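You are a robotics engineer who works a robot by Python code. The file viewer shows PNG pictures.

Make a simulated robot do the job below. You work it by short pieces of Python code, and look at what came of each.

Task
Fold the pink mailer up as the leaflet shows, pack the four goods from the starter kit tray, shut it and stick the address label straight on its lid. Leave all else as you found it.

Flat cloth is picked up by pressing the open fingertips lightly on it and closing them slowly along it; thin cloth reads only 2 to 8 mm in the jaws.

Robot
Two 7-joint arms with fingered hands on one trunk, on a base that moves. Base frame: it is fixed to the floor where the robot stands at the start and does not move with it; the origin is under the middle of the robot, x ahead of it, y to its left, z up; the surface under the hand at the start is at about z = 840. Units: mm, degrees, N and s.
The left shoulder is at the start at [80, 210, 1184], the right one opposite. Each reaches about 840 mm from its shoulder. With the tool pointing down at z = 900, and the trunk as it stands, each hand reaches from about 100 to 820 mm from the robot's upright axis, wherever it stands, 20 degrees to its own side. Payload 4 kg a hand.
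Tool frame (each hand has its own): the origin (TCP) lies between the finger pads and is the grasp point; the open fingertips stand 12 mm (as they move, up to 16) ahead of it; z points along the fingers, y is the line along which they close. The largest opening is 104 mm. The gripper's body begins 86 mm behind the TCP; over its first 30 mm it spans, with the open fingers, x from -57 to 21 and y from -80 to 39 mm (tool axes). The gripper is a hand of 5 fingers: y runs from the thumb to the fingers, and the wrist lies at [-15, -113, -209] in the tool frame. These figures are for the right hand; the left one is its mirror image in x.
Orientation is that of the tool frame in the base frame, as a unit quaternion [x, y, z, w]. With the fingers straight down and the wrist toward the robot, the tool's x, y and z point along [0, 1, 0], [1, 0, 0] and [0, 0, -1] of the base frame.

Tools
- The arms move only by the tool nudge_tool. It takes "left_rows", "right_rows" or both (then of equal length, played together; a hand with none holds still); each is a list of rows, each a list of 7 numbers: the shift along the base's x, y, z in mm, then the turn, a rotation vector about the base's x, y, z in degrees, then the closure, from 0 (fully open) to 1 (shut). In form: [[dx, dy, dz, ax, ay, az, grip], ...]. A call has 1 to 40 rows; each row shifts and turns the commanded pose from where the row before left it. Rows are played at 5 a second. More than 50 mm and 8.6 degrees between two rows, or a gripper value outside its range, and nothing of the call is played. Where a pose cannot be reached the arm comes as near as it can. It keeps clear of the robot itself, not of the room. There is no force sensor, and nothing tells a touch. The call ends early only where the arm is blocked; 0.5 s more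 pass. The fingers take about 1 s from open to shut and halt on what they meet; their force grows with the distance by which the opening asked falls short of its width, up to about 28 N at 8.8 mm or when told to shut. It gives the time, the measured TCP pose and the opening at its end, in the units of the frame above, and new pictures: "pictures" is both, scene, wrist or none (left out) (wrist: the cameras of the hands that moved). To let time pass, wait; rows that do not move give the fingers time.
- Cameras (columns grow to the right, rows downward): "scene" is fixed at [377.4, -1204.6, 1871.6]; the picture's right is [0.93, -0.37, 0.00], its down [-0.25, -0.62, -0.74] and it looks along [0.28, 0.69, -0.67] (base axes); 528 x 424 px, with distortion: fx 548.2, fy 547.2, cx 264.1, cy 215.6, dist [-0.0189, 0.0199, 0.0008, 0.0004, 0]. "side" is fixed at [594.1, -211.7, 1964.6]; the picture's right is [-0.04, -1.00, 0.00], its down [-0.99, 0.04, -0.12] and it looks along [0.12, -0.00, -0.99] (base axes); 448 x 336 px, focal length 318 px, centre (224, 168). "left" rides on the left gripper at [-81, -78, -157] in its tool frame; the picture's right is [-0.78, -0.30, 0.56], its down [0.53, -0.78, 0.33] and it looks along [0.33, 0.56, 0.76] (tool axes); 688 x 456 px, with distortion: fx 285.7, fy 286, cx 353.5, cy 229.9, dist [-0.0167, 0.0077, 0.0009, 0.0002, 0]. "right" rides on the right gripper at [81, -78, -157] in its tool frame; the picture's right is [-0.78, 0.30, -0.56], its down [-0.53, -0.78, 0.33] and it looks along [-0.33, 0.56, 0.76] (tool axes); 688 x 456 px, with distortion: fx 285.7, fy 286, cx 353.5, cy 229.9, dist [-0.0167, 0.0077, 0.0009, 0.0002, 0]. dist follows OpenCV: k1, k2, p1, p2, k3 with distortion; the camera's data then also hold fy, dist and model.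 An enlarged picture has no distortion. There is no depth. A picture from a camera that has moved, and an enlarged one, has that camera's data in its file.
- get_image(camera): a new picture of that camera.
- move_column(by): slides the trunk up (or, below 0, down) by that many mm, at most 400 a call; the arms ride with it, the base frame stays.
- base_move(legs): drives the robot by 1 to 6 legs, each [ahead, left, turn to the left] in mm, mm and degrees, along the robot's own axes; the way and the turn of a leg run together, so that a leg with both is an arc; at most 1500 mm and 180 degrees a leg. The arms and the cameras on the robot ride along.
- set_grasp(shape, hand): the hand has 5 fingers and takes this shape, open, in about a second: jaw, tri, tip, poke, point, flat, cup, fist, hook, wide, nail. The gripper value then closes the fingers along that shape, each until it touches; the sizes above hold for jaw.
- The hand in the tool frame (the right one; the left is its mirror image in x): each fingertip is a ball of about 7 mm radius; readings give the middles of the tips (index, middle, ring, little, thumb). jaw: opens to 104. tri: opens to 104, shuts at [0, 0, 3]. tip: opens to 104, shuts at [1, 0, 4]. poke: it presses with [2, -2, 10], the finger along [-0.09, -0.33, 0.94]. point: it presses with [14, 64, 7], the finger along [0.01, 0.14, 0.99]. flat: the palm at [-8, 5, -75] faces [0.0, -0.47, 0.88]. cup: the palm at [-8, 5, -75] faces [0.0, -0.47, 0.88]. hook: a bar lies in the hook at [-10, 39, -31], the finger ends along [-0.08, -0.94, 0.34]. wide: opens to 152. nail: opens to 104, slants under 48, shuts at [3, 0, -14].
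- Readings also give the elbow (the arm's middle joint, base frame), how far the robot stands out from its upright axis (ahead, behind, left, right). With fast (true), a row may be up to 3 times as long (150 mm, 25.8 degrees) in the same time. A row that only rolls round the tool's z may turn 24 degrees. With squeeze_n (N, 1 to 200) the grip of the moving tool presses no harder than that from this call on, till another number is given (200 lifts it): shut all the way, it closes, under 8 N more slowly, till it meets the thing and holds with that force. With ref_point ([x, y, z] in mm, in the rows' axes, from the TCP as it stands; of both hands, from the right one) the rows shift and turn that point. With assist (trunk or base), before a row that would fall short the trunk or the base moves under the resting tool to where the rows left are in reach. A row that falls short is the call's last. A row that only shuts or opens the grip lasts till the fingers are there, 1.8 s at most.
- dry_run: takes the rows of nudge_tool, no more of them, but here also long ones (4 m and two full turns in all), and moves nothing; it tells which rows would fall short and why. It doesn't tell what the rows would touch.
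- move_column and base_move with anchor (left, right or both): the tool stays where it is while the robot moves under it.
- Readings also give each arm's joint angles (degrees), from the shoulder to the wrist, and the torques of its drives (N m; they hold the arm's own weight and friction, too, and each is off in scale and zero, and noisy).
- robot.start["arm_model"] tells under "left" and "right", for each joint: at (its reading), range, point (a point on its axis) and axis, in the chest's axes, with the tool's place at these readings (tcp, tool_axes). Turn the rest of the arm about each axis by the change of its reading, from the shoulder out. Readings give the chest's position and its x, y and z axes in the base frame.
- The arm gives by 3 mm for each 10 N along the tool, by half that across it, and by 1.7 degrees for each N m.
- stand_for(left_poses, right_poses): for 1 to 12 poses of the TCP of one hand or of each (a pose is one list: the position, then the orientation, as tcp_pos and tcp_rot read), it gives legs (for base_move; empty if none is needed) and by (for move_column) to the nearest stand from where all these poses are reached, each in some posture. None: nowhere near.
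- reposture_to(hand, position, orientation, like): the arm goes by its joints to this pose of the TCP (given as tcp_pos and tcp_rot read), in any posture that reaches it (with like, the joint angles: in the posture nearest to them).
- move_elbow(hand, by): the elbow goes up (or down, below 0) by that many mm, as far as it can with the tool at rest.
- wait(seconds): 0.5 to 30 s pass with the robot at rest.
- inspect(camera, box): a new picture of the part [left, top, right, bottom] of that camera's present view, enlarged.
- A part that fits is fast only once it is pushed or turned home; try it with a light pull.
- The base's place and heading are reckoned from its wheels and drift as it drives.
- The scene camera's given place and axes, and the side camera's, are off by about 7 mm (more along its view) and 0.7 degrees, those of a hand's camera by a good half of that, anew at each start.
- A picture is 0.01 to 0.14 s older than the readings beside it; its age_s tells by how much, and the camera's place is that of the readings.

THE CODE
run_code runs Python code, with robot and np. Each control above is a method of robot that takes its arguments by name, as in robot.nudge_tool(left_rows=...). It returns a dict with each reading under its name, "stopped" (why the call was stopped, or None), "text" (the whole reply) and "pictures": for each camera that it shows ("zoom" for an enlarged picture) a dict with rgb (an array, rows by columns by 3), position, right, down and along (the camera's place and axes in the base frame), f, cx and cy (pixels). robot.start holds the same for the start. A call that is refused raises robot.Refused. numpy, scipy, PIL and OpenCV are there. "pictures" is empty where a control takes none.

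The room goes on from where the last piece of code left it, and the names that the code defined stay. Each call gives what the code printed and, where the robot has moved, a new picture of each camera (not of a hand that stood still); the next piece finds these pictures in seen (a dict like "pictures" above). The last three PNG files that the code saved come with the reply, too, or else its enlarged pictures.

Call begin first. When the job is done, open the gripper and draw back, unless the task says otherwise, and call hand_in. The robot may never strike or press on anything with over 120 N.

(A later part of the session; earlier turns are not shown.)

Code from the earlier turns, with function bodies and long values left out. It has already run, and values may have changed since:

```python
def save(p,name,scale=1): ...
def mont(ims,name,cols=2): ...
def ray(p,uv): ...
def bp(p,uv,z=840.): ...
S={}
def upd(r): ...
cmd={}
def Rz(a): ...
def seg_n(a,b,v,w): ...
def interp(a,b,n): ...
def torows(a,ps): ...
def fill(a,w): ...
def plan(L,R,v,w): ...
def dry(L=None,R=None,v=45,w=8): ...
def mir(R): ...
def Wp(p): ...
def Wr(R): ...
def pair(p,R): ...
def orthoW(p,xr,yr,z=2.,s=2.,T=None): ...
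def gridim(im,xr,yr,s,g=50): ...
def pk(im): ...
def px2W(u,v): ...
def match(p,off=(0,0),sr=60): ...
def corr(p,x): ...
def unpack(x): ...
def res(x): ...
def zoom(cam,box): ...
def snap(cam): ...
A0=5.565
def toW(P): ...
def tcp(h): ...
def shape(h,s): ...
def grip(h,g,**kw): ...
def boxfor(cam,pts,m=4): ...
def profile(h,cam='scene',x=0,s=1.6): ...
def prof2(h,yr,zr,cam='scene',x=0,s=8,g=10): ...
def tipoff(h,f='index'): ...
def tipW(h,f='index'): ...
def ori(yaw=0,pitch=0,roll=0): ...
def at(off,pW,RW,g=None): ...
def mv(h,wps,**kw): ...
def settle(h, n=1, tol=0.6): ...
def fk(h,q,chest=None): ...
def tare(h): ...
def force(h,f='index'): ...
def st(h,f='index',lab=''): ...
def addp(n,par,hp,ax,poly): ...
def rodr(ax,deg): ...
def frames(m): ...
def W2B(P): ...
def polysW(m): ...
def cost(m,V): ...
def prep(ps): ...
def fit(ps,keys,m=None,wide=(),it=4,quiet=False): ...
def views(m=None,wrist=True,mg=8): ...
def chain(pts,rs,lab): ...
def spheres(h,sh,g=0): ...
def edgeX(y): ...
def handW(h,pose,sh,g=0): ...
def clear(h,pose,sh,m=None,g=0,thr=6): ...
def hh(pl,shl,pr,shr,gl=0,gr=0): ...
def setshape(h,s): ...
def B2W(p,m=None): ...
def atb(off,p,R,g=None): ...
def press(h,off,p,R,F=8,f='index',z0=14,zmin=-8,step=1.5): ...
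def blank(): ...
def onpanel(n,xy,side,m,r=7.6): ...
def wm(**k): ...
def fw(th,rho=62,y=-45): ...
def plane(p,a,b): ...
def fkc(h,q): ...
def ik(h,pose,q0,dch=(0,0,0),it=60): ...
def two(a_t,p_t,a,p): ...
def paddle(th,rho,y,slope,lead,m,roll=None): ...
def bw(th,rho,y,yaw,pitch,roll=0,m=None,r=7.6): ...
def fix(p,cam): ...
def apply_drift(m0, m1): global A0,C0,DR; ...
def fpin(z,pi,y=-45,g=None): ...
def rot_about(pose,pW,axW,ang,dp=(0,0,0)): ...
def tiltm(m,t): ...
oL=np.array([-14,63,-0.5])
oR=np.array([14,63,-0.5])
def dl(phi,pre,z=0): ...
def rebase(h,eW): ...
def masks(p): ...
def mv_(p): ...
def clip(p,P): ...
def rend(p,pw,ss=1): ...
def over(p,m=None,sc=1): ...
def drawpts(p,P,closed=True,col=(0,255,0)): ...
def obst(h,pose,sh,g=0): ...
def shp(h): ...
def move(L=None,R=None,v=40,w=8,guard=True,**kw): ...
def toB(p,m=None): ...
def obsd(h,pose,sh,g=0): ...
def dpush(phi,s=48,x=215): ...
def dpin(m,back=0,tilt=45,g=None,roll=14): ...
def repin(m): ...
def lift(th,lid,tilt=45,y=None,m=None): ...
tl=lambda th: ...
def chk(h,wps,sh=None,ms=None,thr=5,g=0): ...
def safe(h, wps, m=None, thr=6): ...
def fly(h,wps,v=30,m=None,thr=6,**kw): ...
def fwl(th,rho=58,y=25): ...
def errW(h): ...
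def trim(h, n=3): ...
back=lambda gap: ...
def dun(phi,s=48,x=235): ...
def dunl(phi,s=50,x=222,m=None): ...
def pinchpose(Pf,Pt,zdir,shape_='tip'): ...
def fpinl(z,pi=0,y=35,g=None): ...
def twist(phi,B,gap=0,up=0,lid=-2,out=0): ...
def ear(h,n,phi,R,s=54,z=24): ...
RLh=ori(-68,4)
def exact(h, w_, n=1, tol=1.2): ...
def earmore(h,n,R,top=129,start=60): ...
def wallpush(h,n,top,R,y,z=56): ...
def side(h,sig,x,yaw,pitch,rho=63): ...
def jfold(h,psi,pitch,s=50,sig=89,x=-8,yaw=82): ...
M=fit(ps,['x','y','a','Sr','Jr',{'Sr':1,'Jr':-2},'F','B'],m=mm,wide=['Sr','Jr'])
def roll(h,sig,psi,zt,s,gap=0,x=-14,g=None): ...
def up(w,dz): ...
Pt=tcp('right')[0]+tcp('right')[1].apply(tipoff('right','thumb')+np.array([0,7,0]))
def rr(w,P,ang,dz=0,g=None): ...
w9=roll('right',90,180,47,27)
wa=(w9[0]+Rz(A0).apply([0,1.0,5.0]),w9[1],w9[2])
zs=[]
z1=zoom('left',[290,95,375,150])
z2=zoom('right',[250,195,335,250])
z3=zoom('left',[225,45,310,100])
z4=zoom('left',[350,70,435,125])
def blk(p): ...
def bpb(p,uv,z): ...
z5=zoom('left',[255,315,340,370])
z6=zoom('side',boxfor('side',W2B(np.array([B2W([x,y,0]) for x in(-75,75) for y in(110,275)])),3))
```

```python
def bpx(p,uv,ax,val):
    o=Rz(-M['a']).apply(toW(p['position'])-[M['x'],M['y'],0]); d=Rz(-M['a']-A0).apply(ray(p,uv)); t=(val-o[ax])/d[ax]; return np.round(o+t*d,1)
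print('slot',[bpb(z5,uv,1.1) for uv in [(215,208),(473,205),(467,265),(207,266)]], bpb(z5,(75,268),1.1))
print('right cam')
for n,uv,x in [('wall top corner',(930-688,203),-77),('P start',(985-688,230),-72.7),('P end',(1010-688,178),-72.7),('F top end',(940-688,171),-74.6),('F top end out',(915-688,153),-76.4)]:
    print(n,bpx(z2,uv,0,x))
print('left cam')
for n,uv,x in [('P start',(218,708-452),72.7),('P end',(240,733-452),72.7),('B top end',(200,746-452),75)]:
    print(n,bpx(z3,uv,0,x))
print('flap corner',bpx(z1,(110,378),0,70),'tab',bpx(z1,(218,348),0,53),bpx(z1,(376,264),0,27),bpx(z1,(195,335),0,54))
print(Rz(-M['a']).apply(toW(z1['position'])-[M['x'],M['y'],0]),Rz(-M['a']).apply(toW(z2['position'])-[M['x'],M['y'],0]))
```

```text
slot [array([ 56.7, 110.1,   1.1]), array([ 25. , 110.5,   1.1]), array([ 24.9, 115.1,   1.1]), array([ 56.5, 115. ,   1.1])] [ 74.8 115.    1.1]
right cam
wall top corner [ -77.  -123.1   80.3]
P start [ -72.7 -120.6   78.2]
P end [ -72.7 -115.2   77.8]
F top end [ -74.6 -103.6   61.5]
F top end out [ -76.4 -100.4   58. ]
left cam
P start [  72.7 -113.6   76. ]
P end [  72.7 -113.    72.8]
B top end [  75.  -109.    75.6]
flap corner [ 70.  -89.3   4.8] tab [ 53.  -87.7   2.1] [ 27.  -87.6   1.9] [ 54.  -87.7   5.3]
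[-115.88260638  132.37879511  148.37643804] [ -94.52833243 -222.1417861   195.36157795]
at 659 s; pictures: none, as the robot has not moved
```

```python
def jaw2(h,yt,zt,yf,zf,x=-14,g=None):
    sg=1 if h=='left' else -1
    Pt=B2W([x,sg*yt,zt]); Pf=B2W([x,sg*yf,zf]); d=np.linalg.norm(Pf-Pt); gg=float(np.clip((118-d)/103,0,1))
    return at(np.array([0,-0.5,3.]),(Pf+Pt)/2,two((0,1,0),(0,0,1),Pf-Pt,[0,0,-1]),gg if g is None else g)
Q=[(126.5,52,88,54,146),(126.5,50,80,52,135),(126.5,28,74,31,143),(126.5,28,88,31,160),(126.5,28,97,32,172),(126.5,28,104,32,180)]
ws=[jaw2('right',*q[:4]) for q in Q]
chk('right',ws,ms=[wm(Sr=89.5,Jr=q[4]) for q in Q])
print(dry(None,ws,10,4)[:300])
```

```text
0 Ir/i2:-2 Ir/m2:-2 Sr/t2:-1 Ir/r2:1 Pr/t2:2 eFr/t2:2 |  
1 Ir/i2:-4 Ir/m2:-4 Sr/t2:-1 Ir/r2:-1 Pr/t2:0 eFr/t2:2 Pr/t1:5 |  
2 Ir/i2:-6 Ir/m2:-6 Ir/r2:-3 Sr/t2:-1 eFr/t2:2 Sr/t1:2 |  
3 Ir/i2:-2 Ir/m2:-2 Sr/t2:-1 Ir/r2:-0 eFr/t2:2 Ir/l2:5 |  
4 Sr/t2:-1 Ir/i2:-1 Ir/m2:-1 Ir/r2:0 eFr/t2:2 Ir/l2:2 |  
5 Ir/l2:-2 Ir/i2:-2 Ir/m2:-2 Sr/t2:-1 Ir/l1:-1 Pr/l1:-1 Ir/r2:-1 |  
every row is in reach
right fingertips at the last pose, as now bent (base frame): [[541.0, -203.0, 874.0], [557.0, -199.0, 875.0], [573.0, -198.0, 878.0], [590.0, -199.0, 889.0], [550.0, -226.0, 873.0]]
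at 659 s; pictures: scene, side
```

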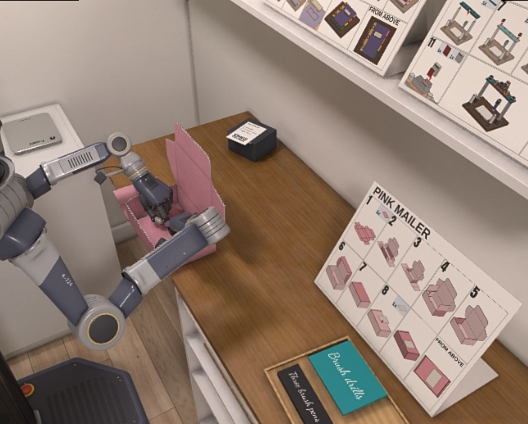

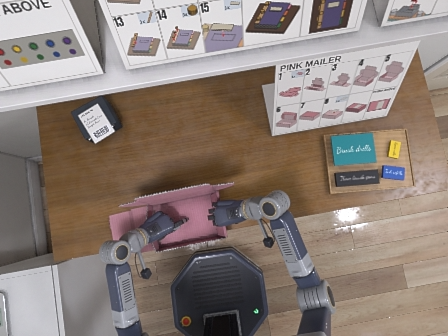

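```python
def rep(h,l=''): print(l,np.round(errW(h),1),S[h+'_width'],'th',blk(tipW(h,'thumb')),'ix',blk(tipW(h,'index')),'mid',blk(tipW(h,'middle')))
mv('right',[jaw2('right',127,53,94,55)],v=10,w=4,quiet=True); rep('right')
mv('right',ws[1:3],v=10,w=4,quiet=True); rep('right')
zs=[zoom('left',[220,20,420,160])['rgb']]
mv('right',ws[3:4],v=10,w=4,quiet=True); rep('right')
zs+=[zoom('left',[220,20,420,160])['rgb']]
mv('right',ws[4:5],v=8,w=4,quiet=True); rep('right')
zs+=[zoom('left',[220,20,420,160])['rgb'],zoom('right',[200,190,420,350])['rgb']]
mont(zs,'a.png')
```

```text
[-0.4 -0.9  1.2] 18.3 th [ -14.2 -126.4   55.2] ix [-19.4 -94.7  54.8] mid [ -3.4 -95.4  56.2]
 [ 1.2 -0.9  1. ] 39.5 th [ -12.3 -127.4   29.8] ix [-19.1 -74.6  30. ] mid [ -1.9 -74.6  30.6]
 [0.4 1.7 0.5] 35.4 th [ -13.3 -127.4   28.4] ix [-19.4 -78.   31.5] mid [ -2.  -78.1  31.1]
 [ 1.4 -0.4 -0.1] 23.2 th [ -12.4 -124.2   30.4] ix [-19.  -92.7  31.6] mid [ -1.9 -91.   31.5]
at 664 s; pictures: scene, right, left, side, a.png
```

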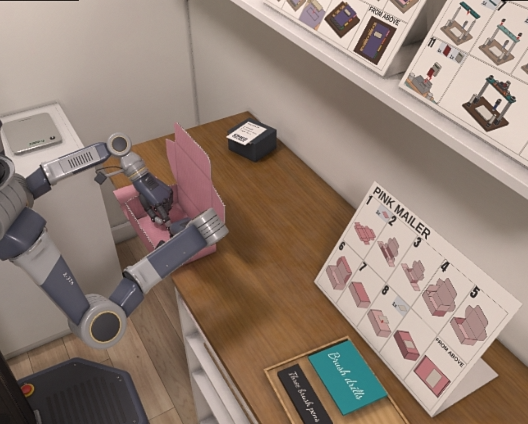

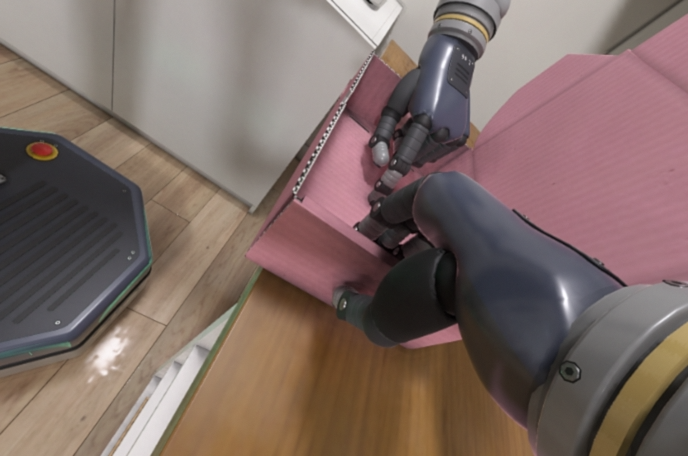

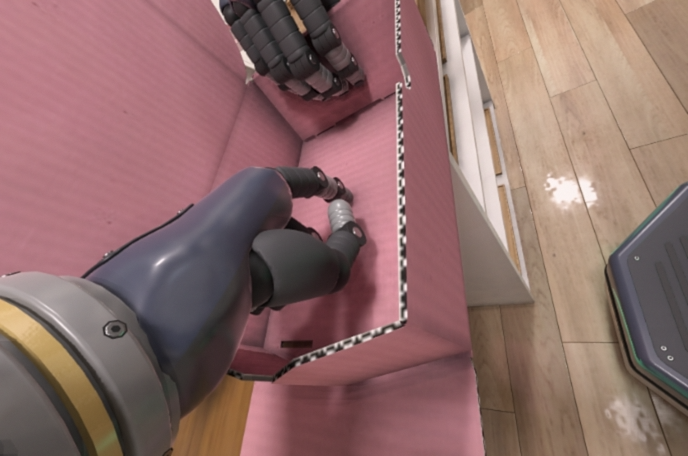

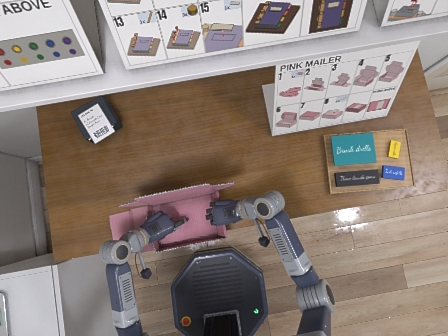

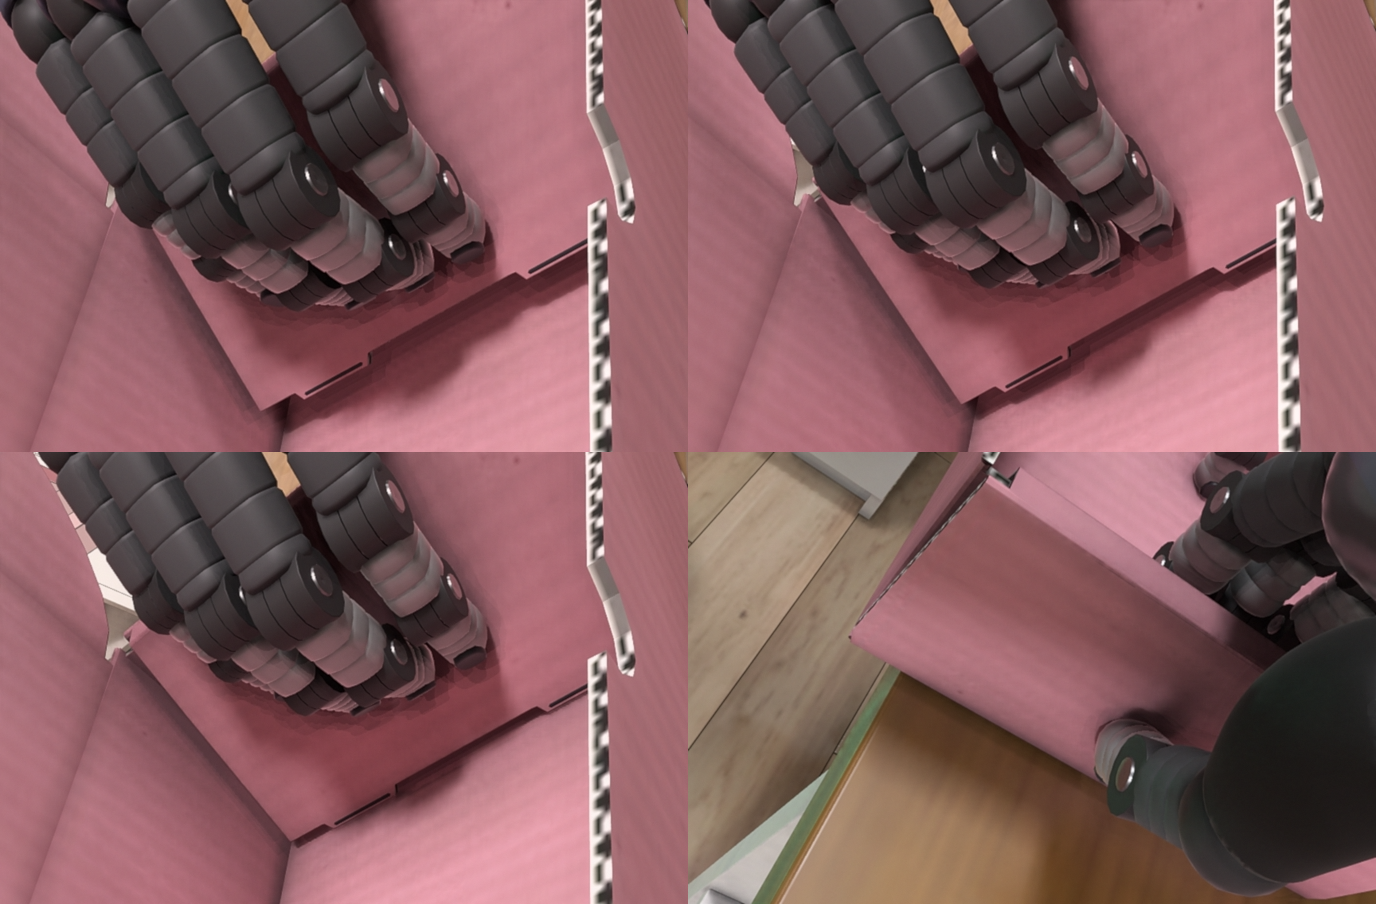

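```python
mv('right',[jaw2('right',125.5,29,97,33,g=0.93)],v=8,w=4,quiet=True); rep('right')
zs=[zoom('left',[220,20,420,160])['rgb']]
grip('right',1.0,squeeze_n=28); upd(robot.wait(seconds=0.6)); rep('right'); print(S['right_fingertips'])
zs+=[zoom('left',[220,20,420,160])['rgb'],zoom('left',[290,85,375,140])['rgb'],zoom('right',[200,170,420,330])['rgb']]
mont(zs,'a.png')
```

```text
[-0.3  0.4 -0.5] 20.1 th [ -14.4 -121.8   30. ] ix [-20.6 -93.6  32.3] mid [ -4.  -93.1  33.2]
 [ 0.4 -2.1 -0.3] 15.8 th [ -14.6 -124.2   30.2] ix [-19.7 -99.4  32.2] mid [ -2.8 -99.1  32.1]
[[5.9, 13.5, 3.5], [-11.0, 13.8, 3.6], [-27.3, 15.6, -0.8], [-43.0, 15.2, -12.4], [0.9, -11.3, 1.9]]
at 668 s; pictures: scene, right, side, a.png
```

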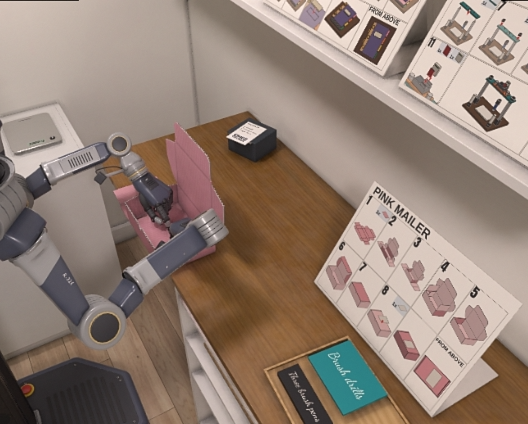

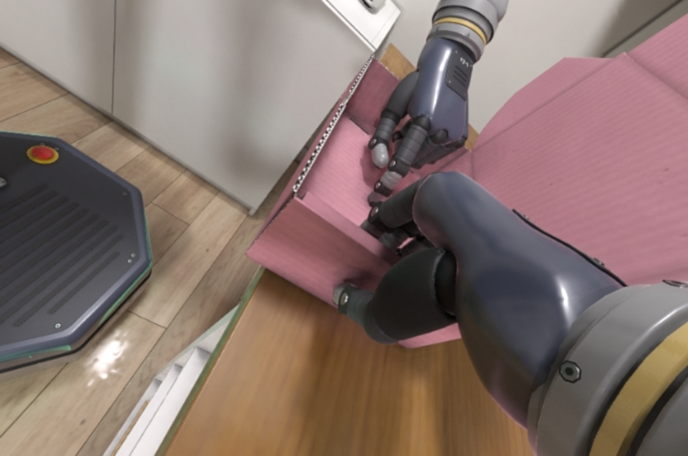

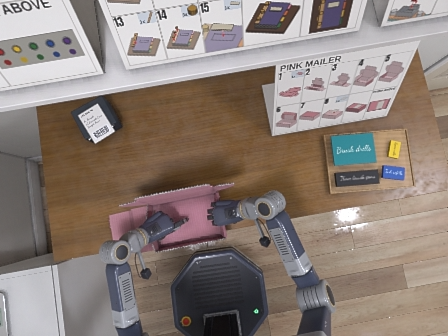

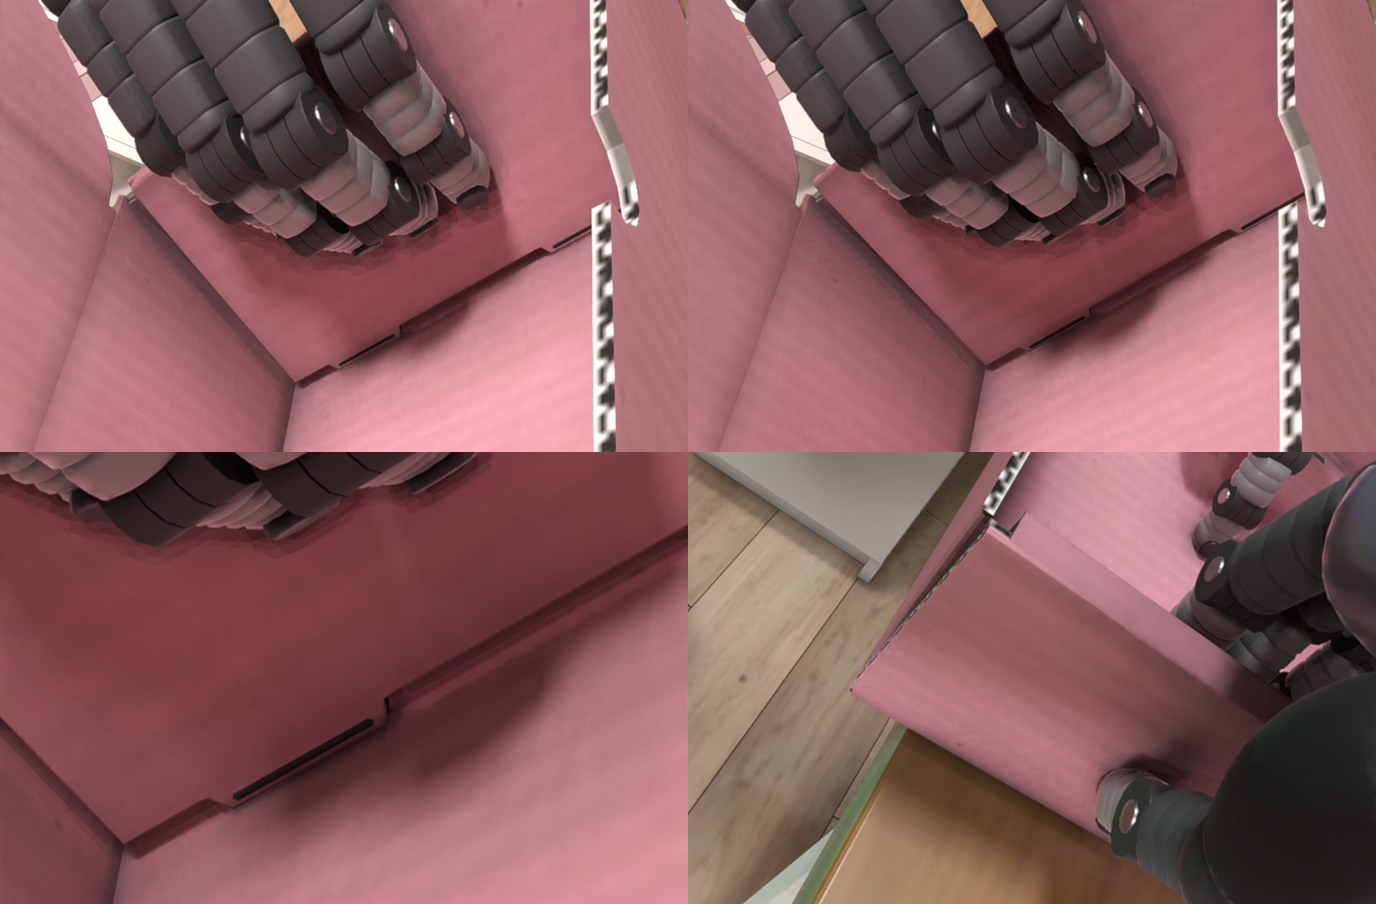

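```python
wa=(cmd['right'][0]+Rz(A0+M['a']).apply([0,-3.5,0.5]),cmd['right'][1],1.0)
mv('right',[wa],v=6,quiet=True); rep('right')
zs=[zoom('left',[220,20,420,160])['rgb']]
Pt=tcp('right')[0]+tcp('right')[1].apply(tipoff('right','thumb')+np.array([0,7,0]))
wb=rr(wa,Pt,8,g=1.0)
mv('right',[wb],v=6,w=2,quiet=True); rep('right')
zs+=[zoom('left',[220,20,420,160])['rgb'],zoom('left',[290,80,375,135])['rgb'],zoom('right',[200,170,420,330])['rgb']]
mont(zs,'a.png')
```

```text
[-1.   0.8 -0.3] 12.3 th [ -15.7 -120.8   32.2] ix [ -21.  -101.2   33.1] mid [  -4.3 -101.7   33.6]
 [-0.  -0.1  0.8] 8.7 th [ -14.5 -121.5   31.8] ix [ -20.6 -103.6   35.6] mid [  -2.3 -102.3   35.1]
at 670 s; pictures: scene, right, side, a.png
```

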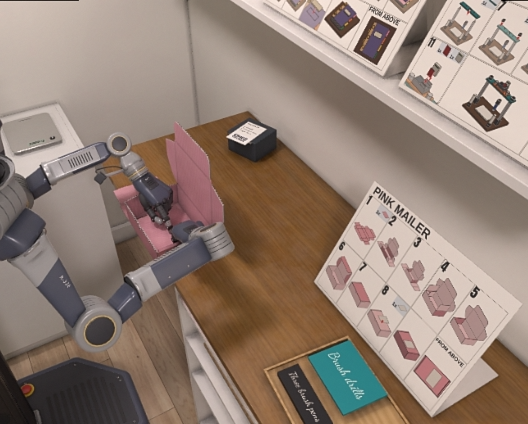

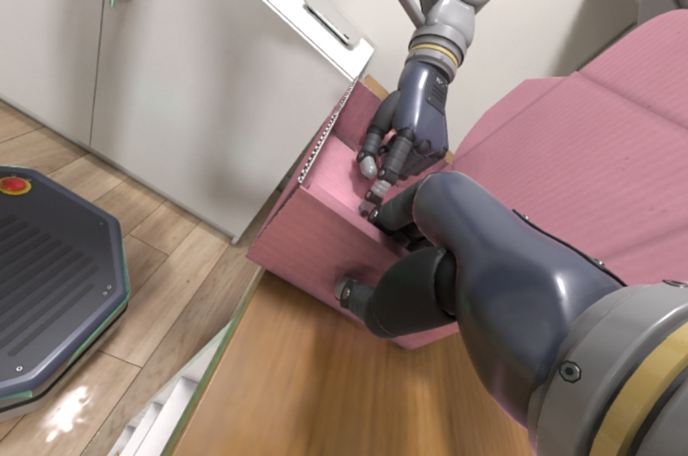

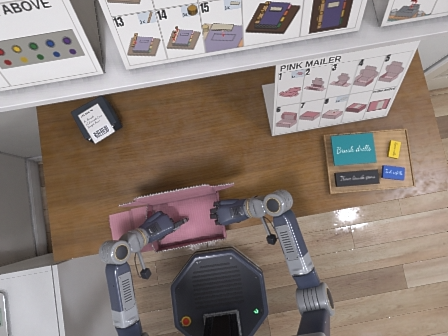

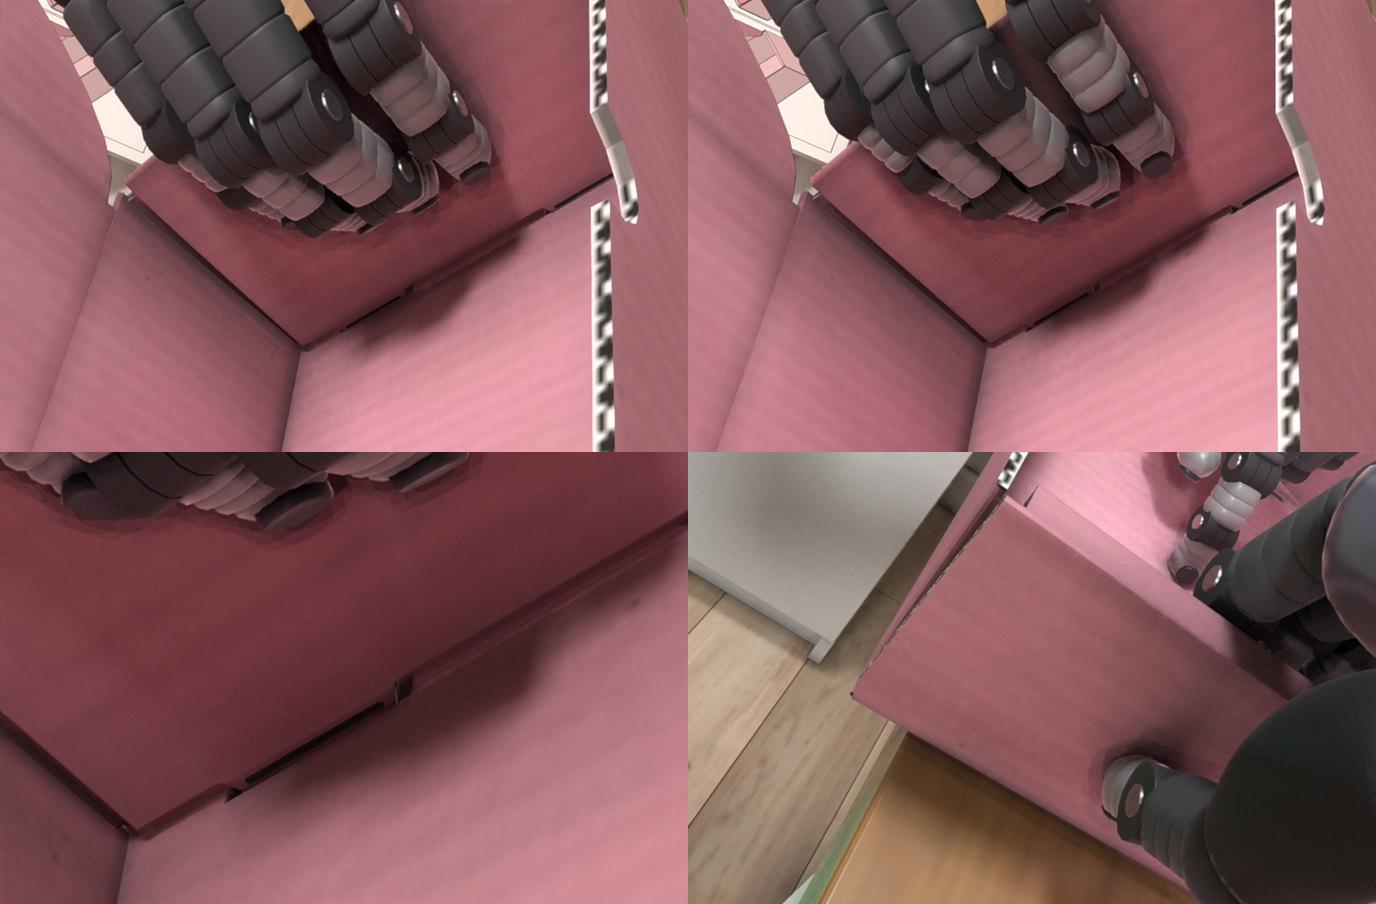

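```python
mv('right',[rr(wa,Pt,-3,g=1.0)],v=6,w=2,quiet=True); rep('right')
zs=[zoom('left',[290,80,375,135])['rgb']]
grip('right',0.8); upd(robot.wait(seconds=0.5)); rep('right')
zs+=[zoom('left',[290,80,375,135])['rgb']]
grip('right',0.62); upd(robot.wait(seconds=0.5)); rep('right')
zs+=[zoom('left',[220,20,420,160])['rgb'],zoom('right',[200,170,420,330])['rgb']]
mont(zs,'a.png')
```

```text
[ 1.  -0.7 -0.2] 8.8 th [ -13.5 -122.4   32.3] ix [ -19.6 -104.1   32.7] mid [  -0.9 -104.1   33.3]
 [ 1.  -0.8  0.2] 21.1 th [ -12.2 -133.    29.8] ix [-18.9 -98.2  32.4] mid [ -1.5 -97.5  32. ]
 [ 1.  -0.8  0.2] 39.0 th [ -13.7 -142.9   28.7] ix [-20.1 -88.9  33.2] mid [ -2.1 -89.4  32.9]
at 676 s; pictures: scene, right, left, side, a.png
```

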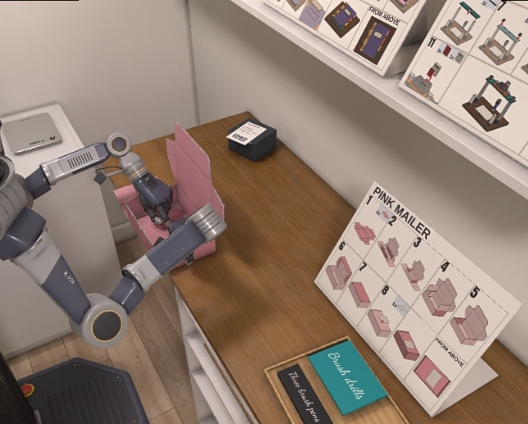

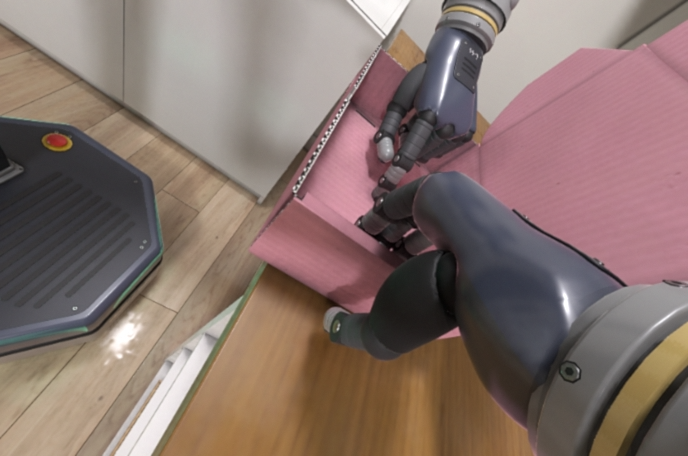

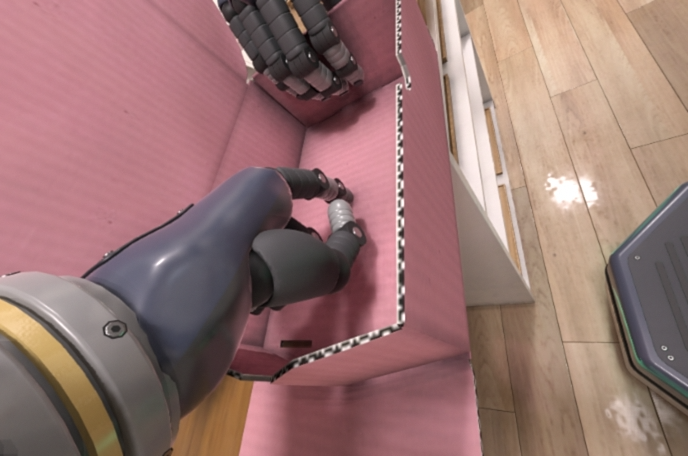

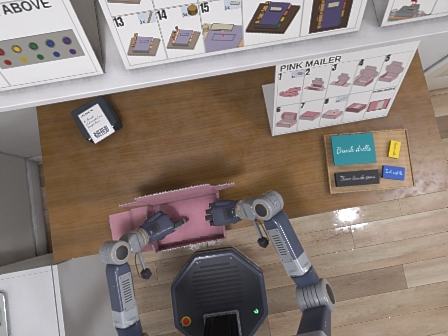

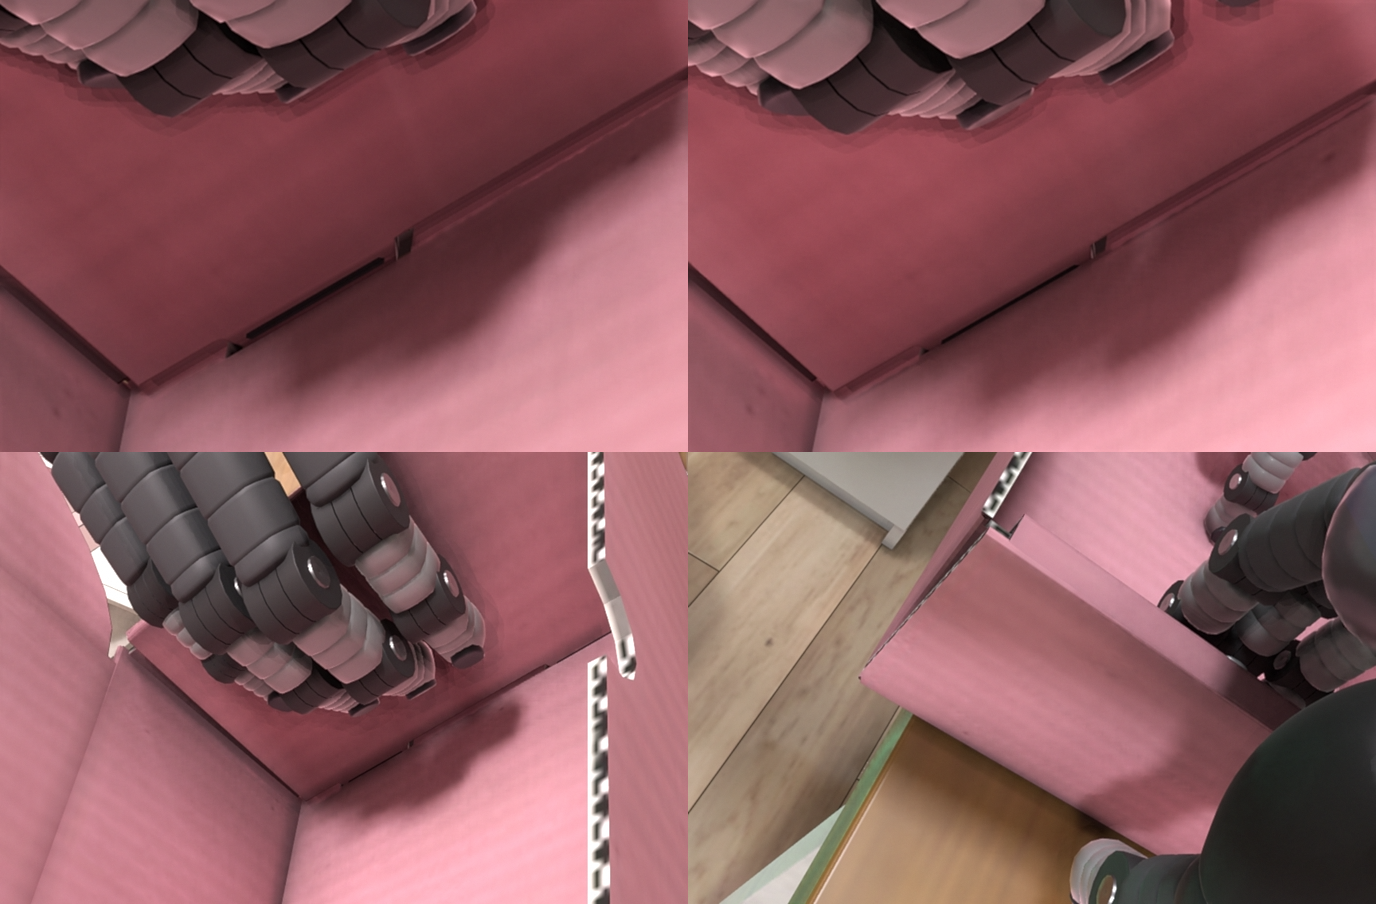

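```python
M.update(Sr=90,Jr=180)
mv('right',[up(cmd['right'],70)],v=25,quiet=True)
mv('right',[(cmd['right'][0]+Rz(A0).apply([-10,-70,50]),cmd['right'][1],0.)],v=35,quiet=True)
ps=views()
m=fit(ps,['x','y','a','F','B','lid','T','Dl','Dr','Sr','eFl','eBl'])
mont([over(p,m) for p in ps],'a.png')
save(zoom('left',[220,20,420,160]),'b.png')
```

```text
fit {'F': 87.5, 'B': 87.8, 'lid': -0.4, 'T': 0.2, 'eFl': 82.5, 'eBl': 75.0, 'Dl': -1.2, 'eFr': 90, 'eBr': 92.2, 'Dr': 3.5, 'Sr': 94.8, 'x': -90.1, 'y': 40.6, 'a': 4.0, 'Jr': 180}
at 681 s; pictures: scene, right, side, a.png, b.png
```

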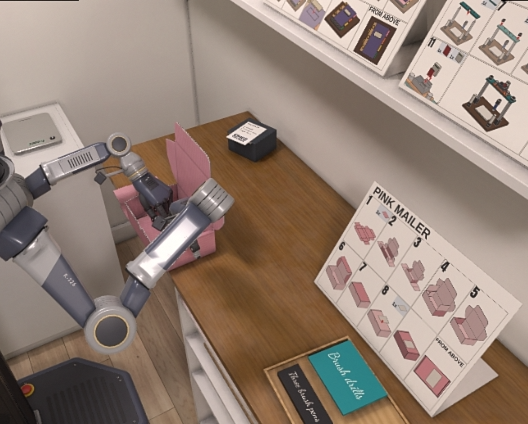

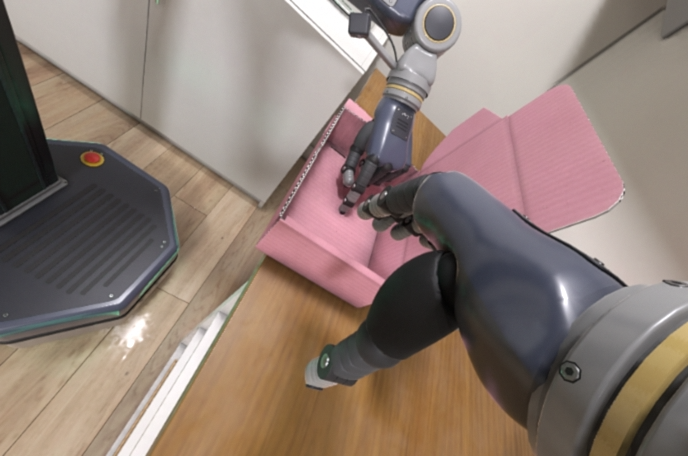

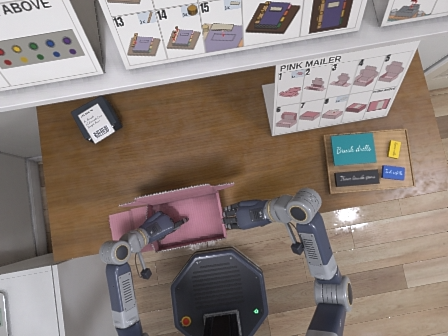

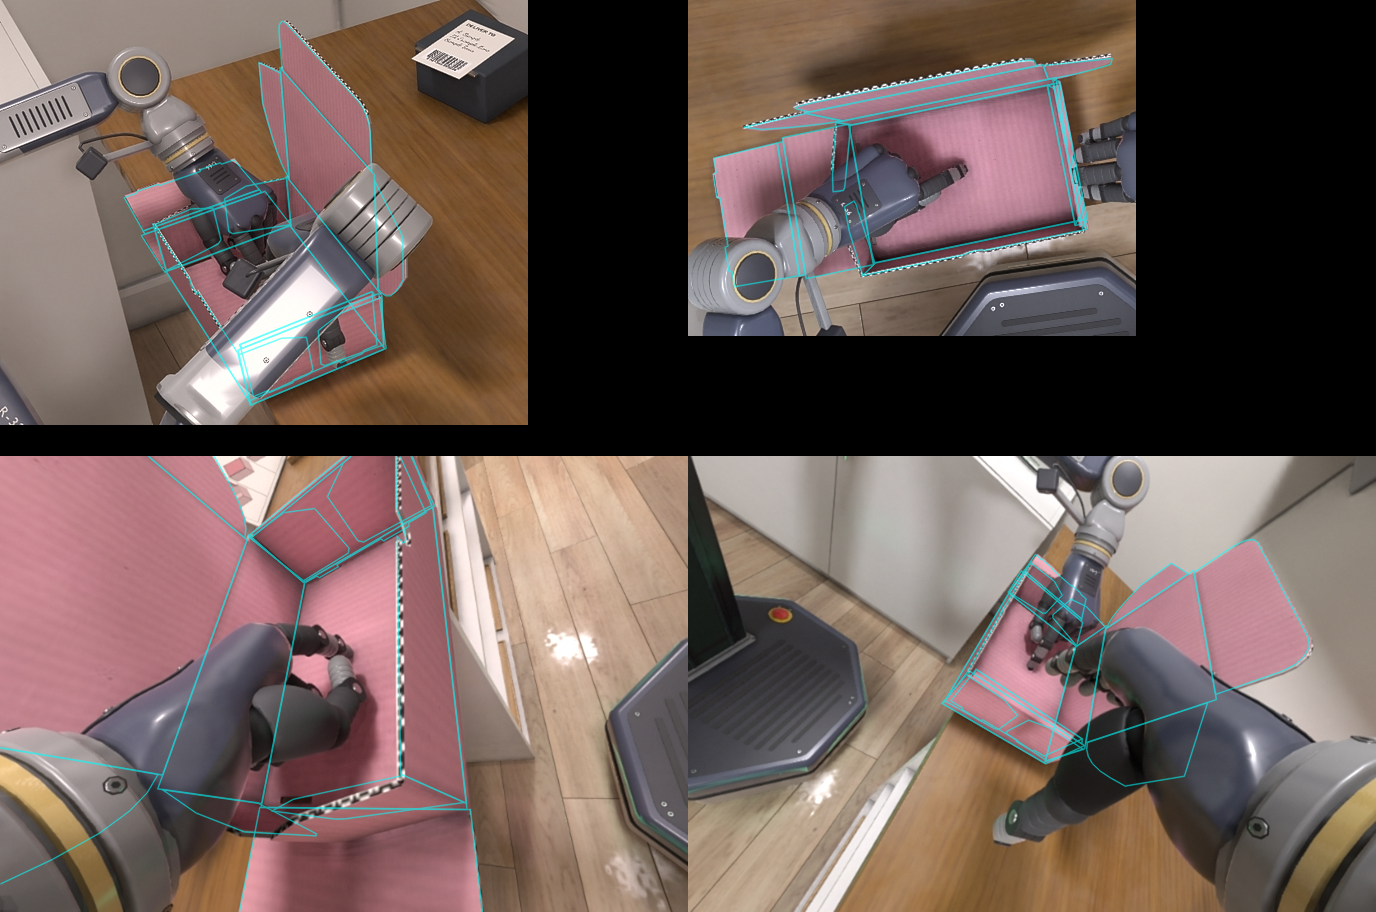

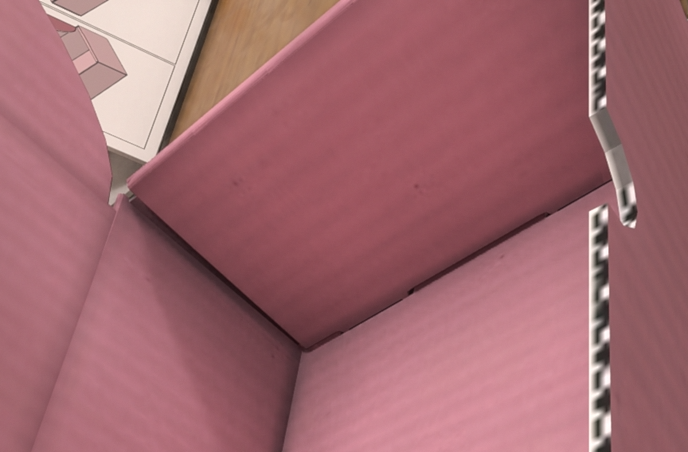

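```python
M.update(x=m['x'],y=m['y'],a=m['a'],F=87.8,B=87.8,Dr=1.5,Sr=91)
print(setshape('right','point'))
for yaw,pit,hp in [(68,4,(5,-5)),(68,4,(0,-10)),(62,8,(0,-20)),(72,8,(0,-15))]:
    w_=atb(oR,[hp[0],hp[1],6],ori(yaw,pit)); print(yaw,pit,hp,clear('right',w_,'point',M,thr=15))
    for n,R_ in (('eFl',ori(-58,20)),('eBl',ori(-82,20))):
        e=ear('left',n,129,R_); print('   ',n,hh(e,'point',w_,'point'))
    for s in [(89,-12,80,30)]: print('   side',hh(side('left',*s),'point',w_,'point'))
    print('   jfold',hh(jfold('left',128,-3,44),'point',w_,'point'), 'flap',clear('right',w_,'point',wm(Sl=89,Jl=100),thr=15))
    print('   roll',hh(roll('left',89,105,58,45),'jaw',w_,'point',0.56,0))
```

```text
[[14.0, 62.3, 0.2], [-9.8, -6.9, -57.0], [-24.9, -11.0, -62.4], [-35.5, -10.9, -65.8], [17.8, 30.1, -26.6]]
68 4 (5, -5) base/i2:-1 table/i2:1 Pr/t0:5 Ir/t0:5 Ir/l2:8 Sr/t0:11 eBr/l2:11
    eFl hands 86 i2-i2
    eBl hands 83 i2-i2
   side hands 129 i2-i2
   jfold hands 76 i2-i2 flap base/i2:-1 table/i2:1 Pr/t0:5 Ir/t0:5 Ir/l2:8 Sr/t0:11 eBr/l2:11
   roll hands 78 m2-i1
68 4 (0, -10) base/i2:-1 table/i2:1 Pr/t0:1 Ir/t0:1 Ir/l2:3 eBr/l2:6 Sr/t0:7
    eFl hands 89 i2-i2
    eBl hands 89 i2-i2
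   side hands 133 i2-i2
   jfold hands 80 i2-i2 flap base/i2:-1 table/i2:1 Pr/t0:1 Ir/t0:1 Ir/l2:3 eBr/l2:6 Sr/t0:7
   roll hands 82 m2-i1
62 8 (0, -20) Ir/t0:-10 Pr/t0:-10 Ir/l2:-7 eBr/l2:-7 Sr/t0:-6 eFr/t0:-5 Sr/l2:-5
    eFl hands 98 i2-i2
    eBl hands 98 i2-i2
   side hands 143 i2-i2
   jfold hands 90 i2-i2 flap Ir/t0:-10 Pr/t0:-10 Ir/l2:-7 eBr/l2:-7 Sr/t0:-6 eFr/t0:-5 Sr/l2:-5
   roll hands 93 m2-i1
72 8 (0, -15) Ir/t0:-11 Pr/t0:-10 Sr/t0:-7 Ir/l2:-4 eFr/t0:-3 base/i2:-1 eBr/l2:-1
    eFl hands 93 i2-i2
    eBl hands 93 i2-i2
   side hands 138 i2-i2
   jfold hands 86 i2-i2 flap Ir/t0:-11 Pr/t0:-10 Sr/t0:-7 Ir/l2:-4 eFr/t0:-3 base/i2:-1 eBr/l2:-1
   roll hands 89 m2-i1
at 685 s; pictures: scene, left, side
```

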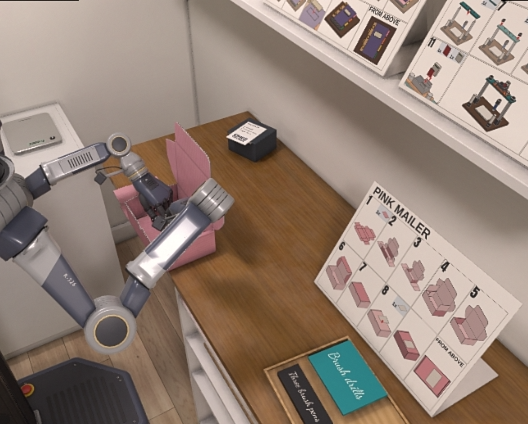

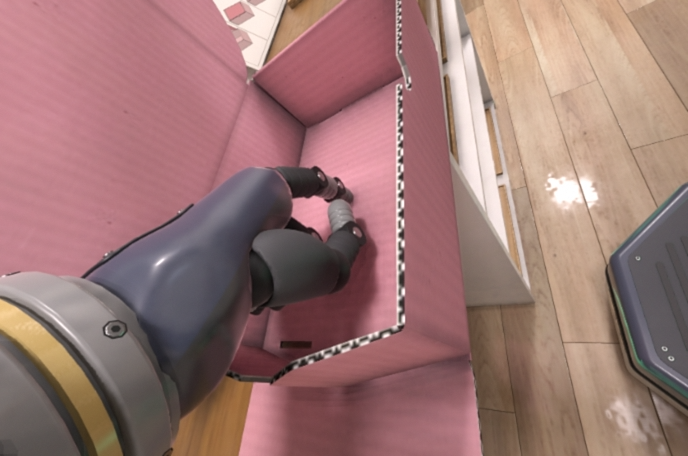

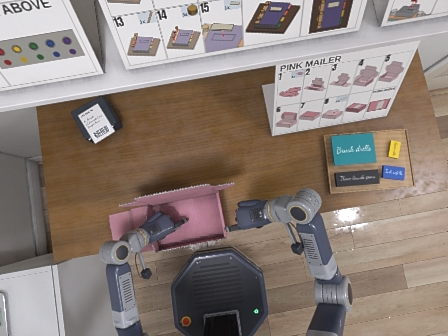

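```python
RRh=ori(68,2); HP=[3,8]
print(clear('right',atb(oR,[HP[0],HP[1],6],RRh),'point',M,thr=20))
mv('left',[atb(oL,[5,5,20],RLh)],v=15,quiet=True)
fly('left',[atb(oL,[0,5,110],RLh),atb(oL,[-10,150,130],ori(-68,10))],thr=2,quiet=True)
fly('right',[atb(oR,[-5,-60,150],RRh),atb(oR,[HP[0],HP[1],110],RRh),atb(oR,[HP[0],HP[1],22],RRh)],thr=5,quiet=True)
print(trim('right'))
press('right',oR,HP,RRh,F=11)
ps=views()
m=fit(ps,['x','y','a','F','B','lid','eFl','eBl'])
mont([over(p,m) for p in ps],'a.png')
```

```text
base/i2:-1 table/i2:1
left err [-0.8  3.2 -0.5] [ 0.   0.2 -0. ] w 0.0 J [  43   19  -13   99   56 -110  -71] elz 994
[ 0.3  0.7 -0.8]
press z=-1.5 r tip [-88.4  49.4   5.5] err [ 0.2 -0.3  5.1] off [15.  63.7 -0.9] F [-2.  -2.2 11.7]
fit {'F': 87.8, 'B': 87.8, 'lid': -0.4, 'eFl': 71.5, 'eBl': 72.2, 'Dl': -1.5, 'eFr': 90, 'eBr': 92.2, 'Dr': 1.5, 'Sr': 91, 'x': -90.3, 'y': 41.6, 'a': 3.9, 'Jr': 180}
at 698 s; pictures: scene, right, left, side, a.png
```

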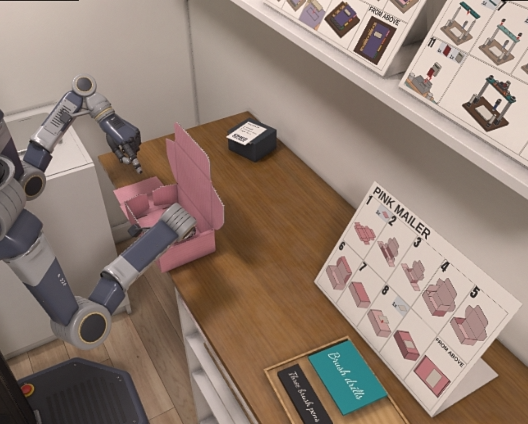

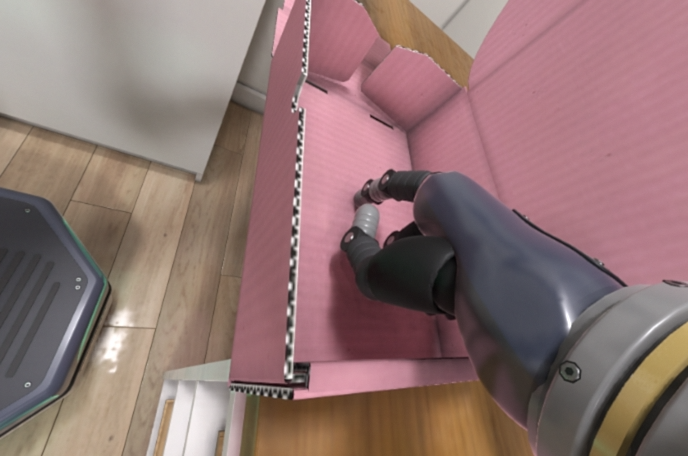

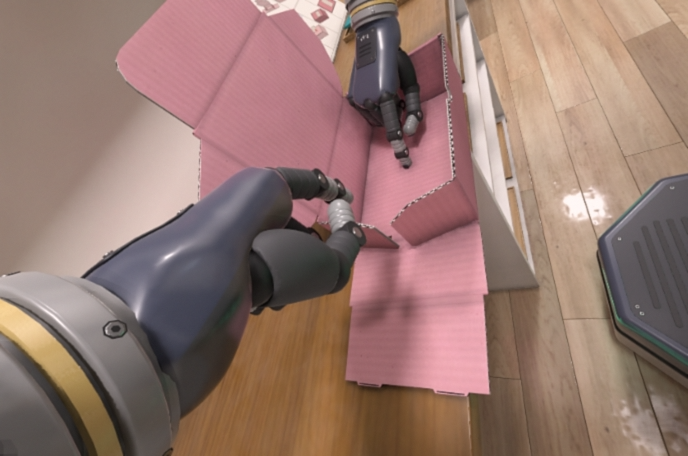

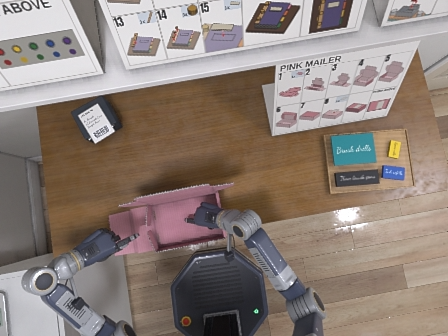

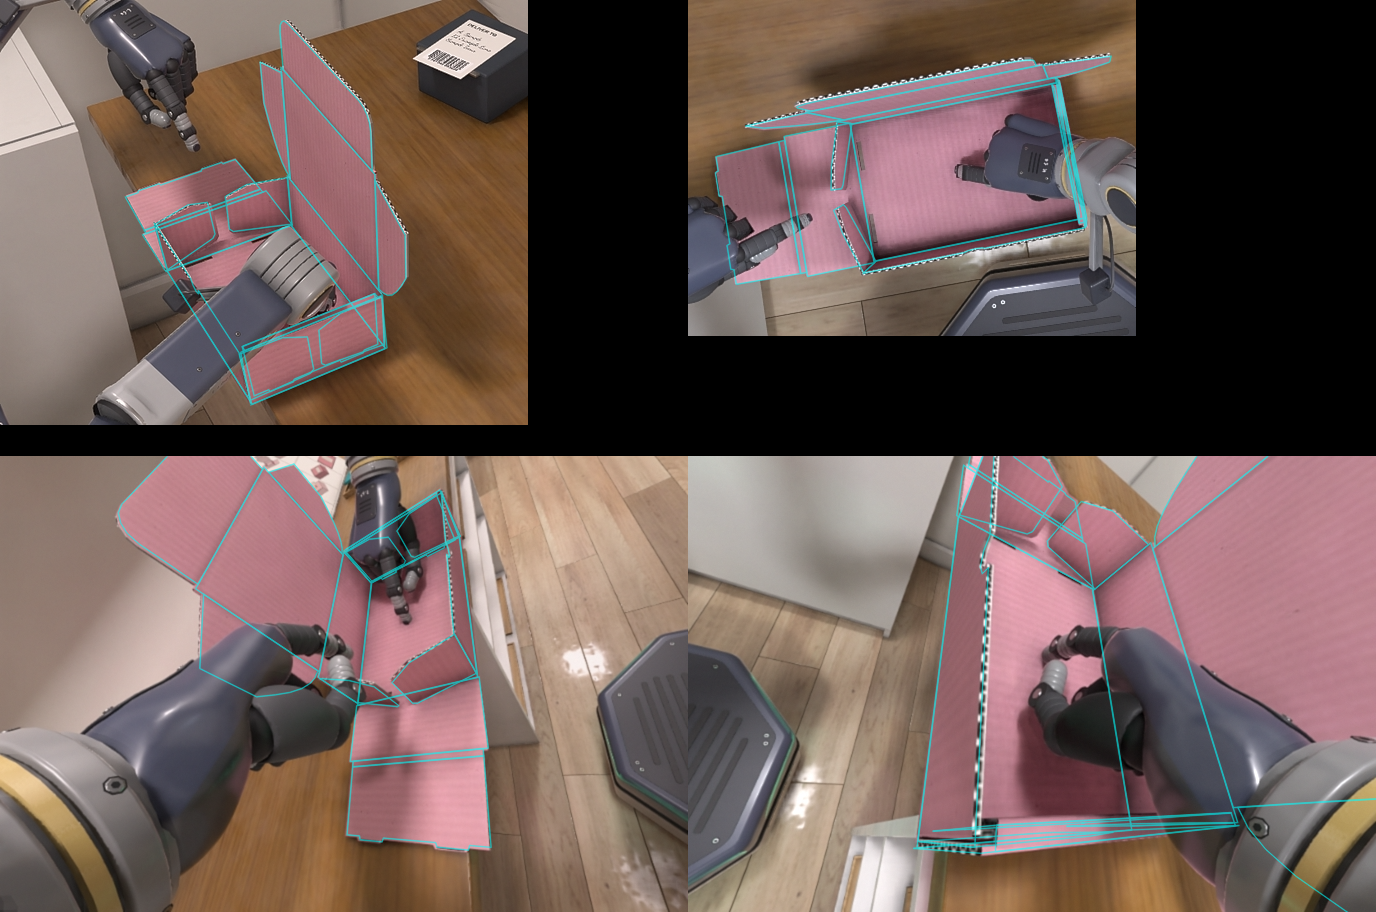

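```python
M.update(x=m['x'],y=m['y'],a=m['a'],eFl=72,eBl=73)
for n,R_,st_ in (('eFl',ori(-58,20),55),('eBl',ori(-82,20),58)):
    A=[st_,75,90,105,118,129]
    ws=[ear('left',n,p,R_) for p in A]
    mm=dict(eFl=88) if n=='eBl' else {}
    print(n); chk('left',ws,ms=[wm(**{**mm,n:max(p,72)}) for p in A])
    print(dry([atb(oL,[-10,185,70],ori(-65,20))]+ws,None,20,8)[:120])
```

```text
eFl
0  |  
1 eFl/i2:-1 |  
2 eFl/i2:-1 |  
3 eFl/i2:-1 |  
4 eFl/i2:-0 |  
5 eFl/i2:-0 |  
every row is in reach
left fingertips at the last pose, as now bent (base frame): [[498.0, -14.0, 867.0], [459.0, 64.0, 
eBl
0  |  
1 eBl/i2:-1 |  
2 eBl/i2:-1 |  
3 eBl/i2:-1 |  
4 eBl/i2:-1 |  
5 eBl/i2:-1 Dl/palm0:1 |  
every row is in reach
left fingertips at the last pose, as now bent (base frame): [[557.0, -5.0, 867.0], [554.0, 83.0, 8
at 698 s; pictures: scene, side
```

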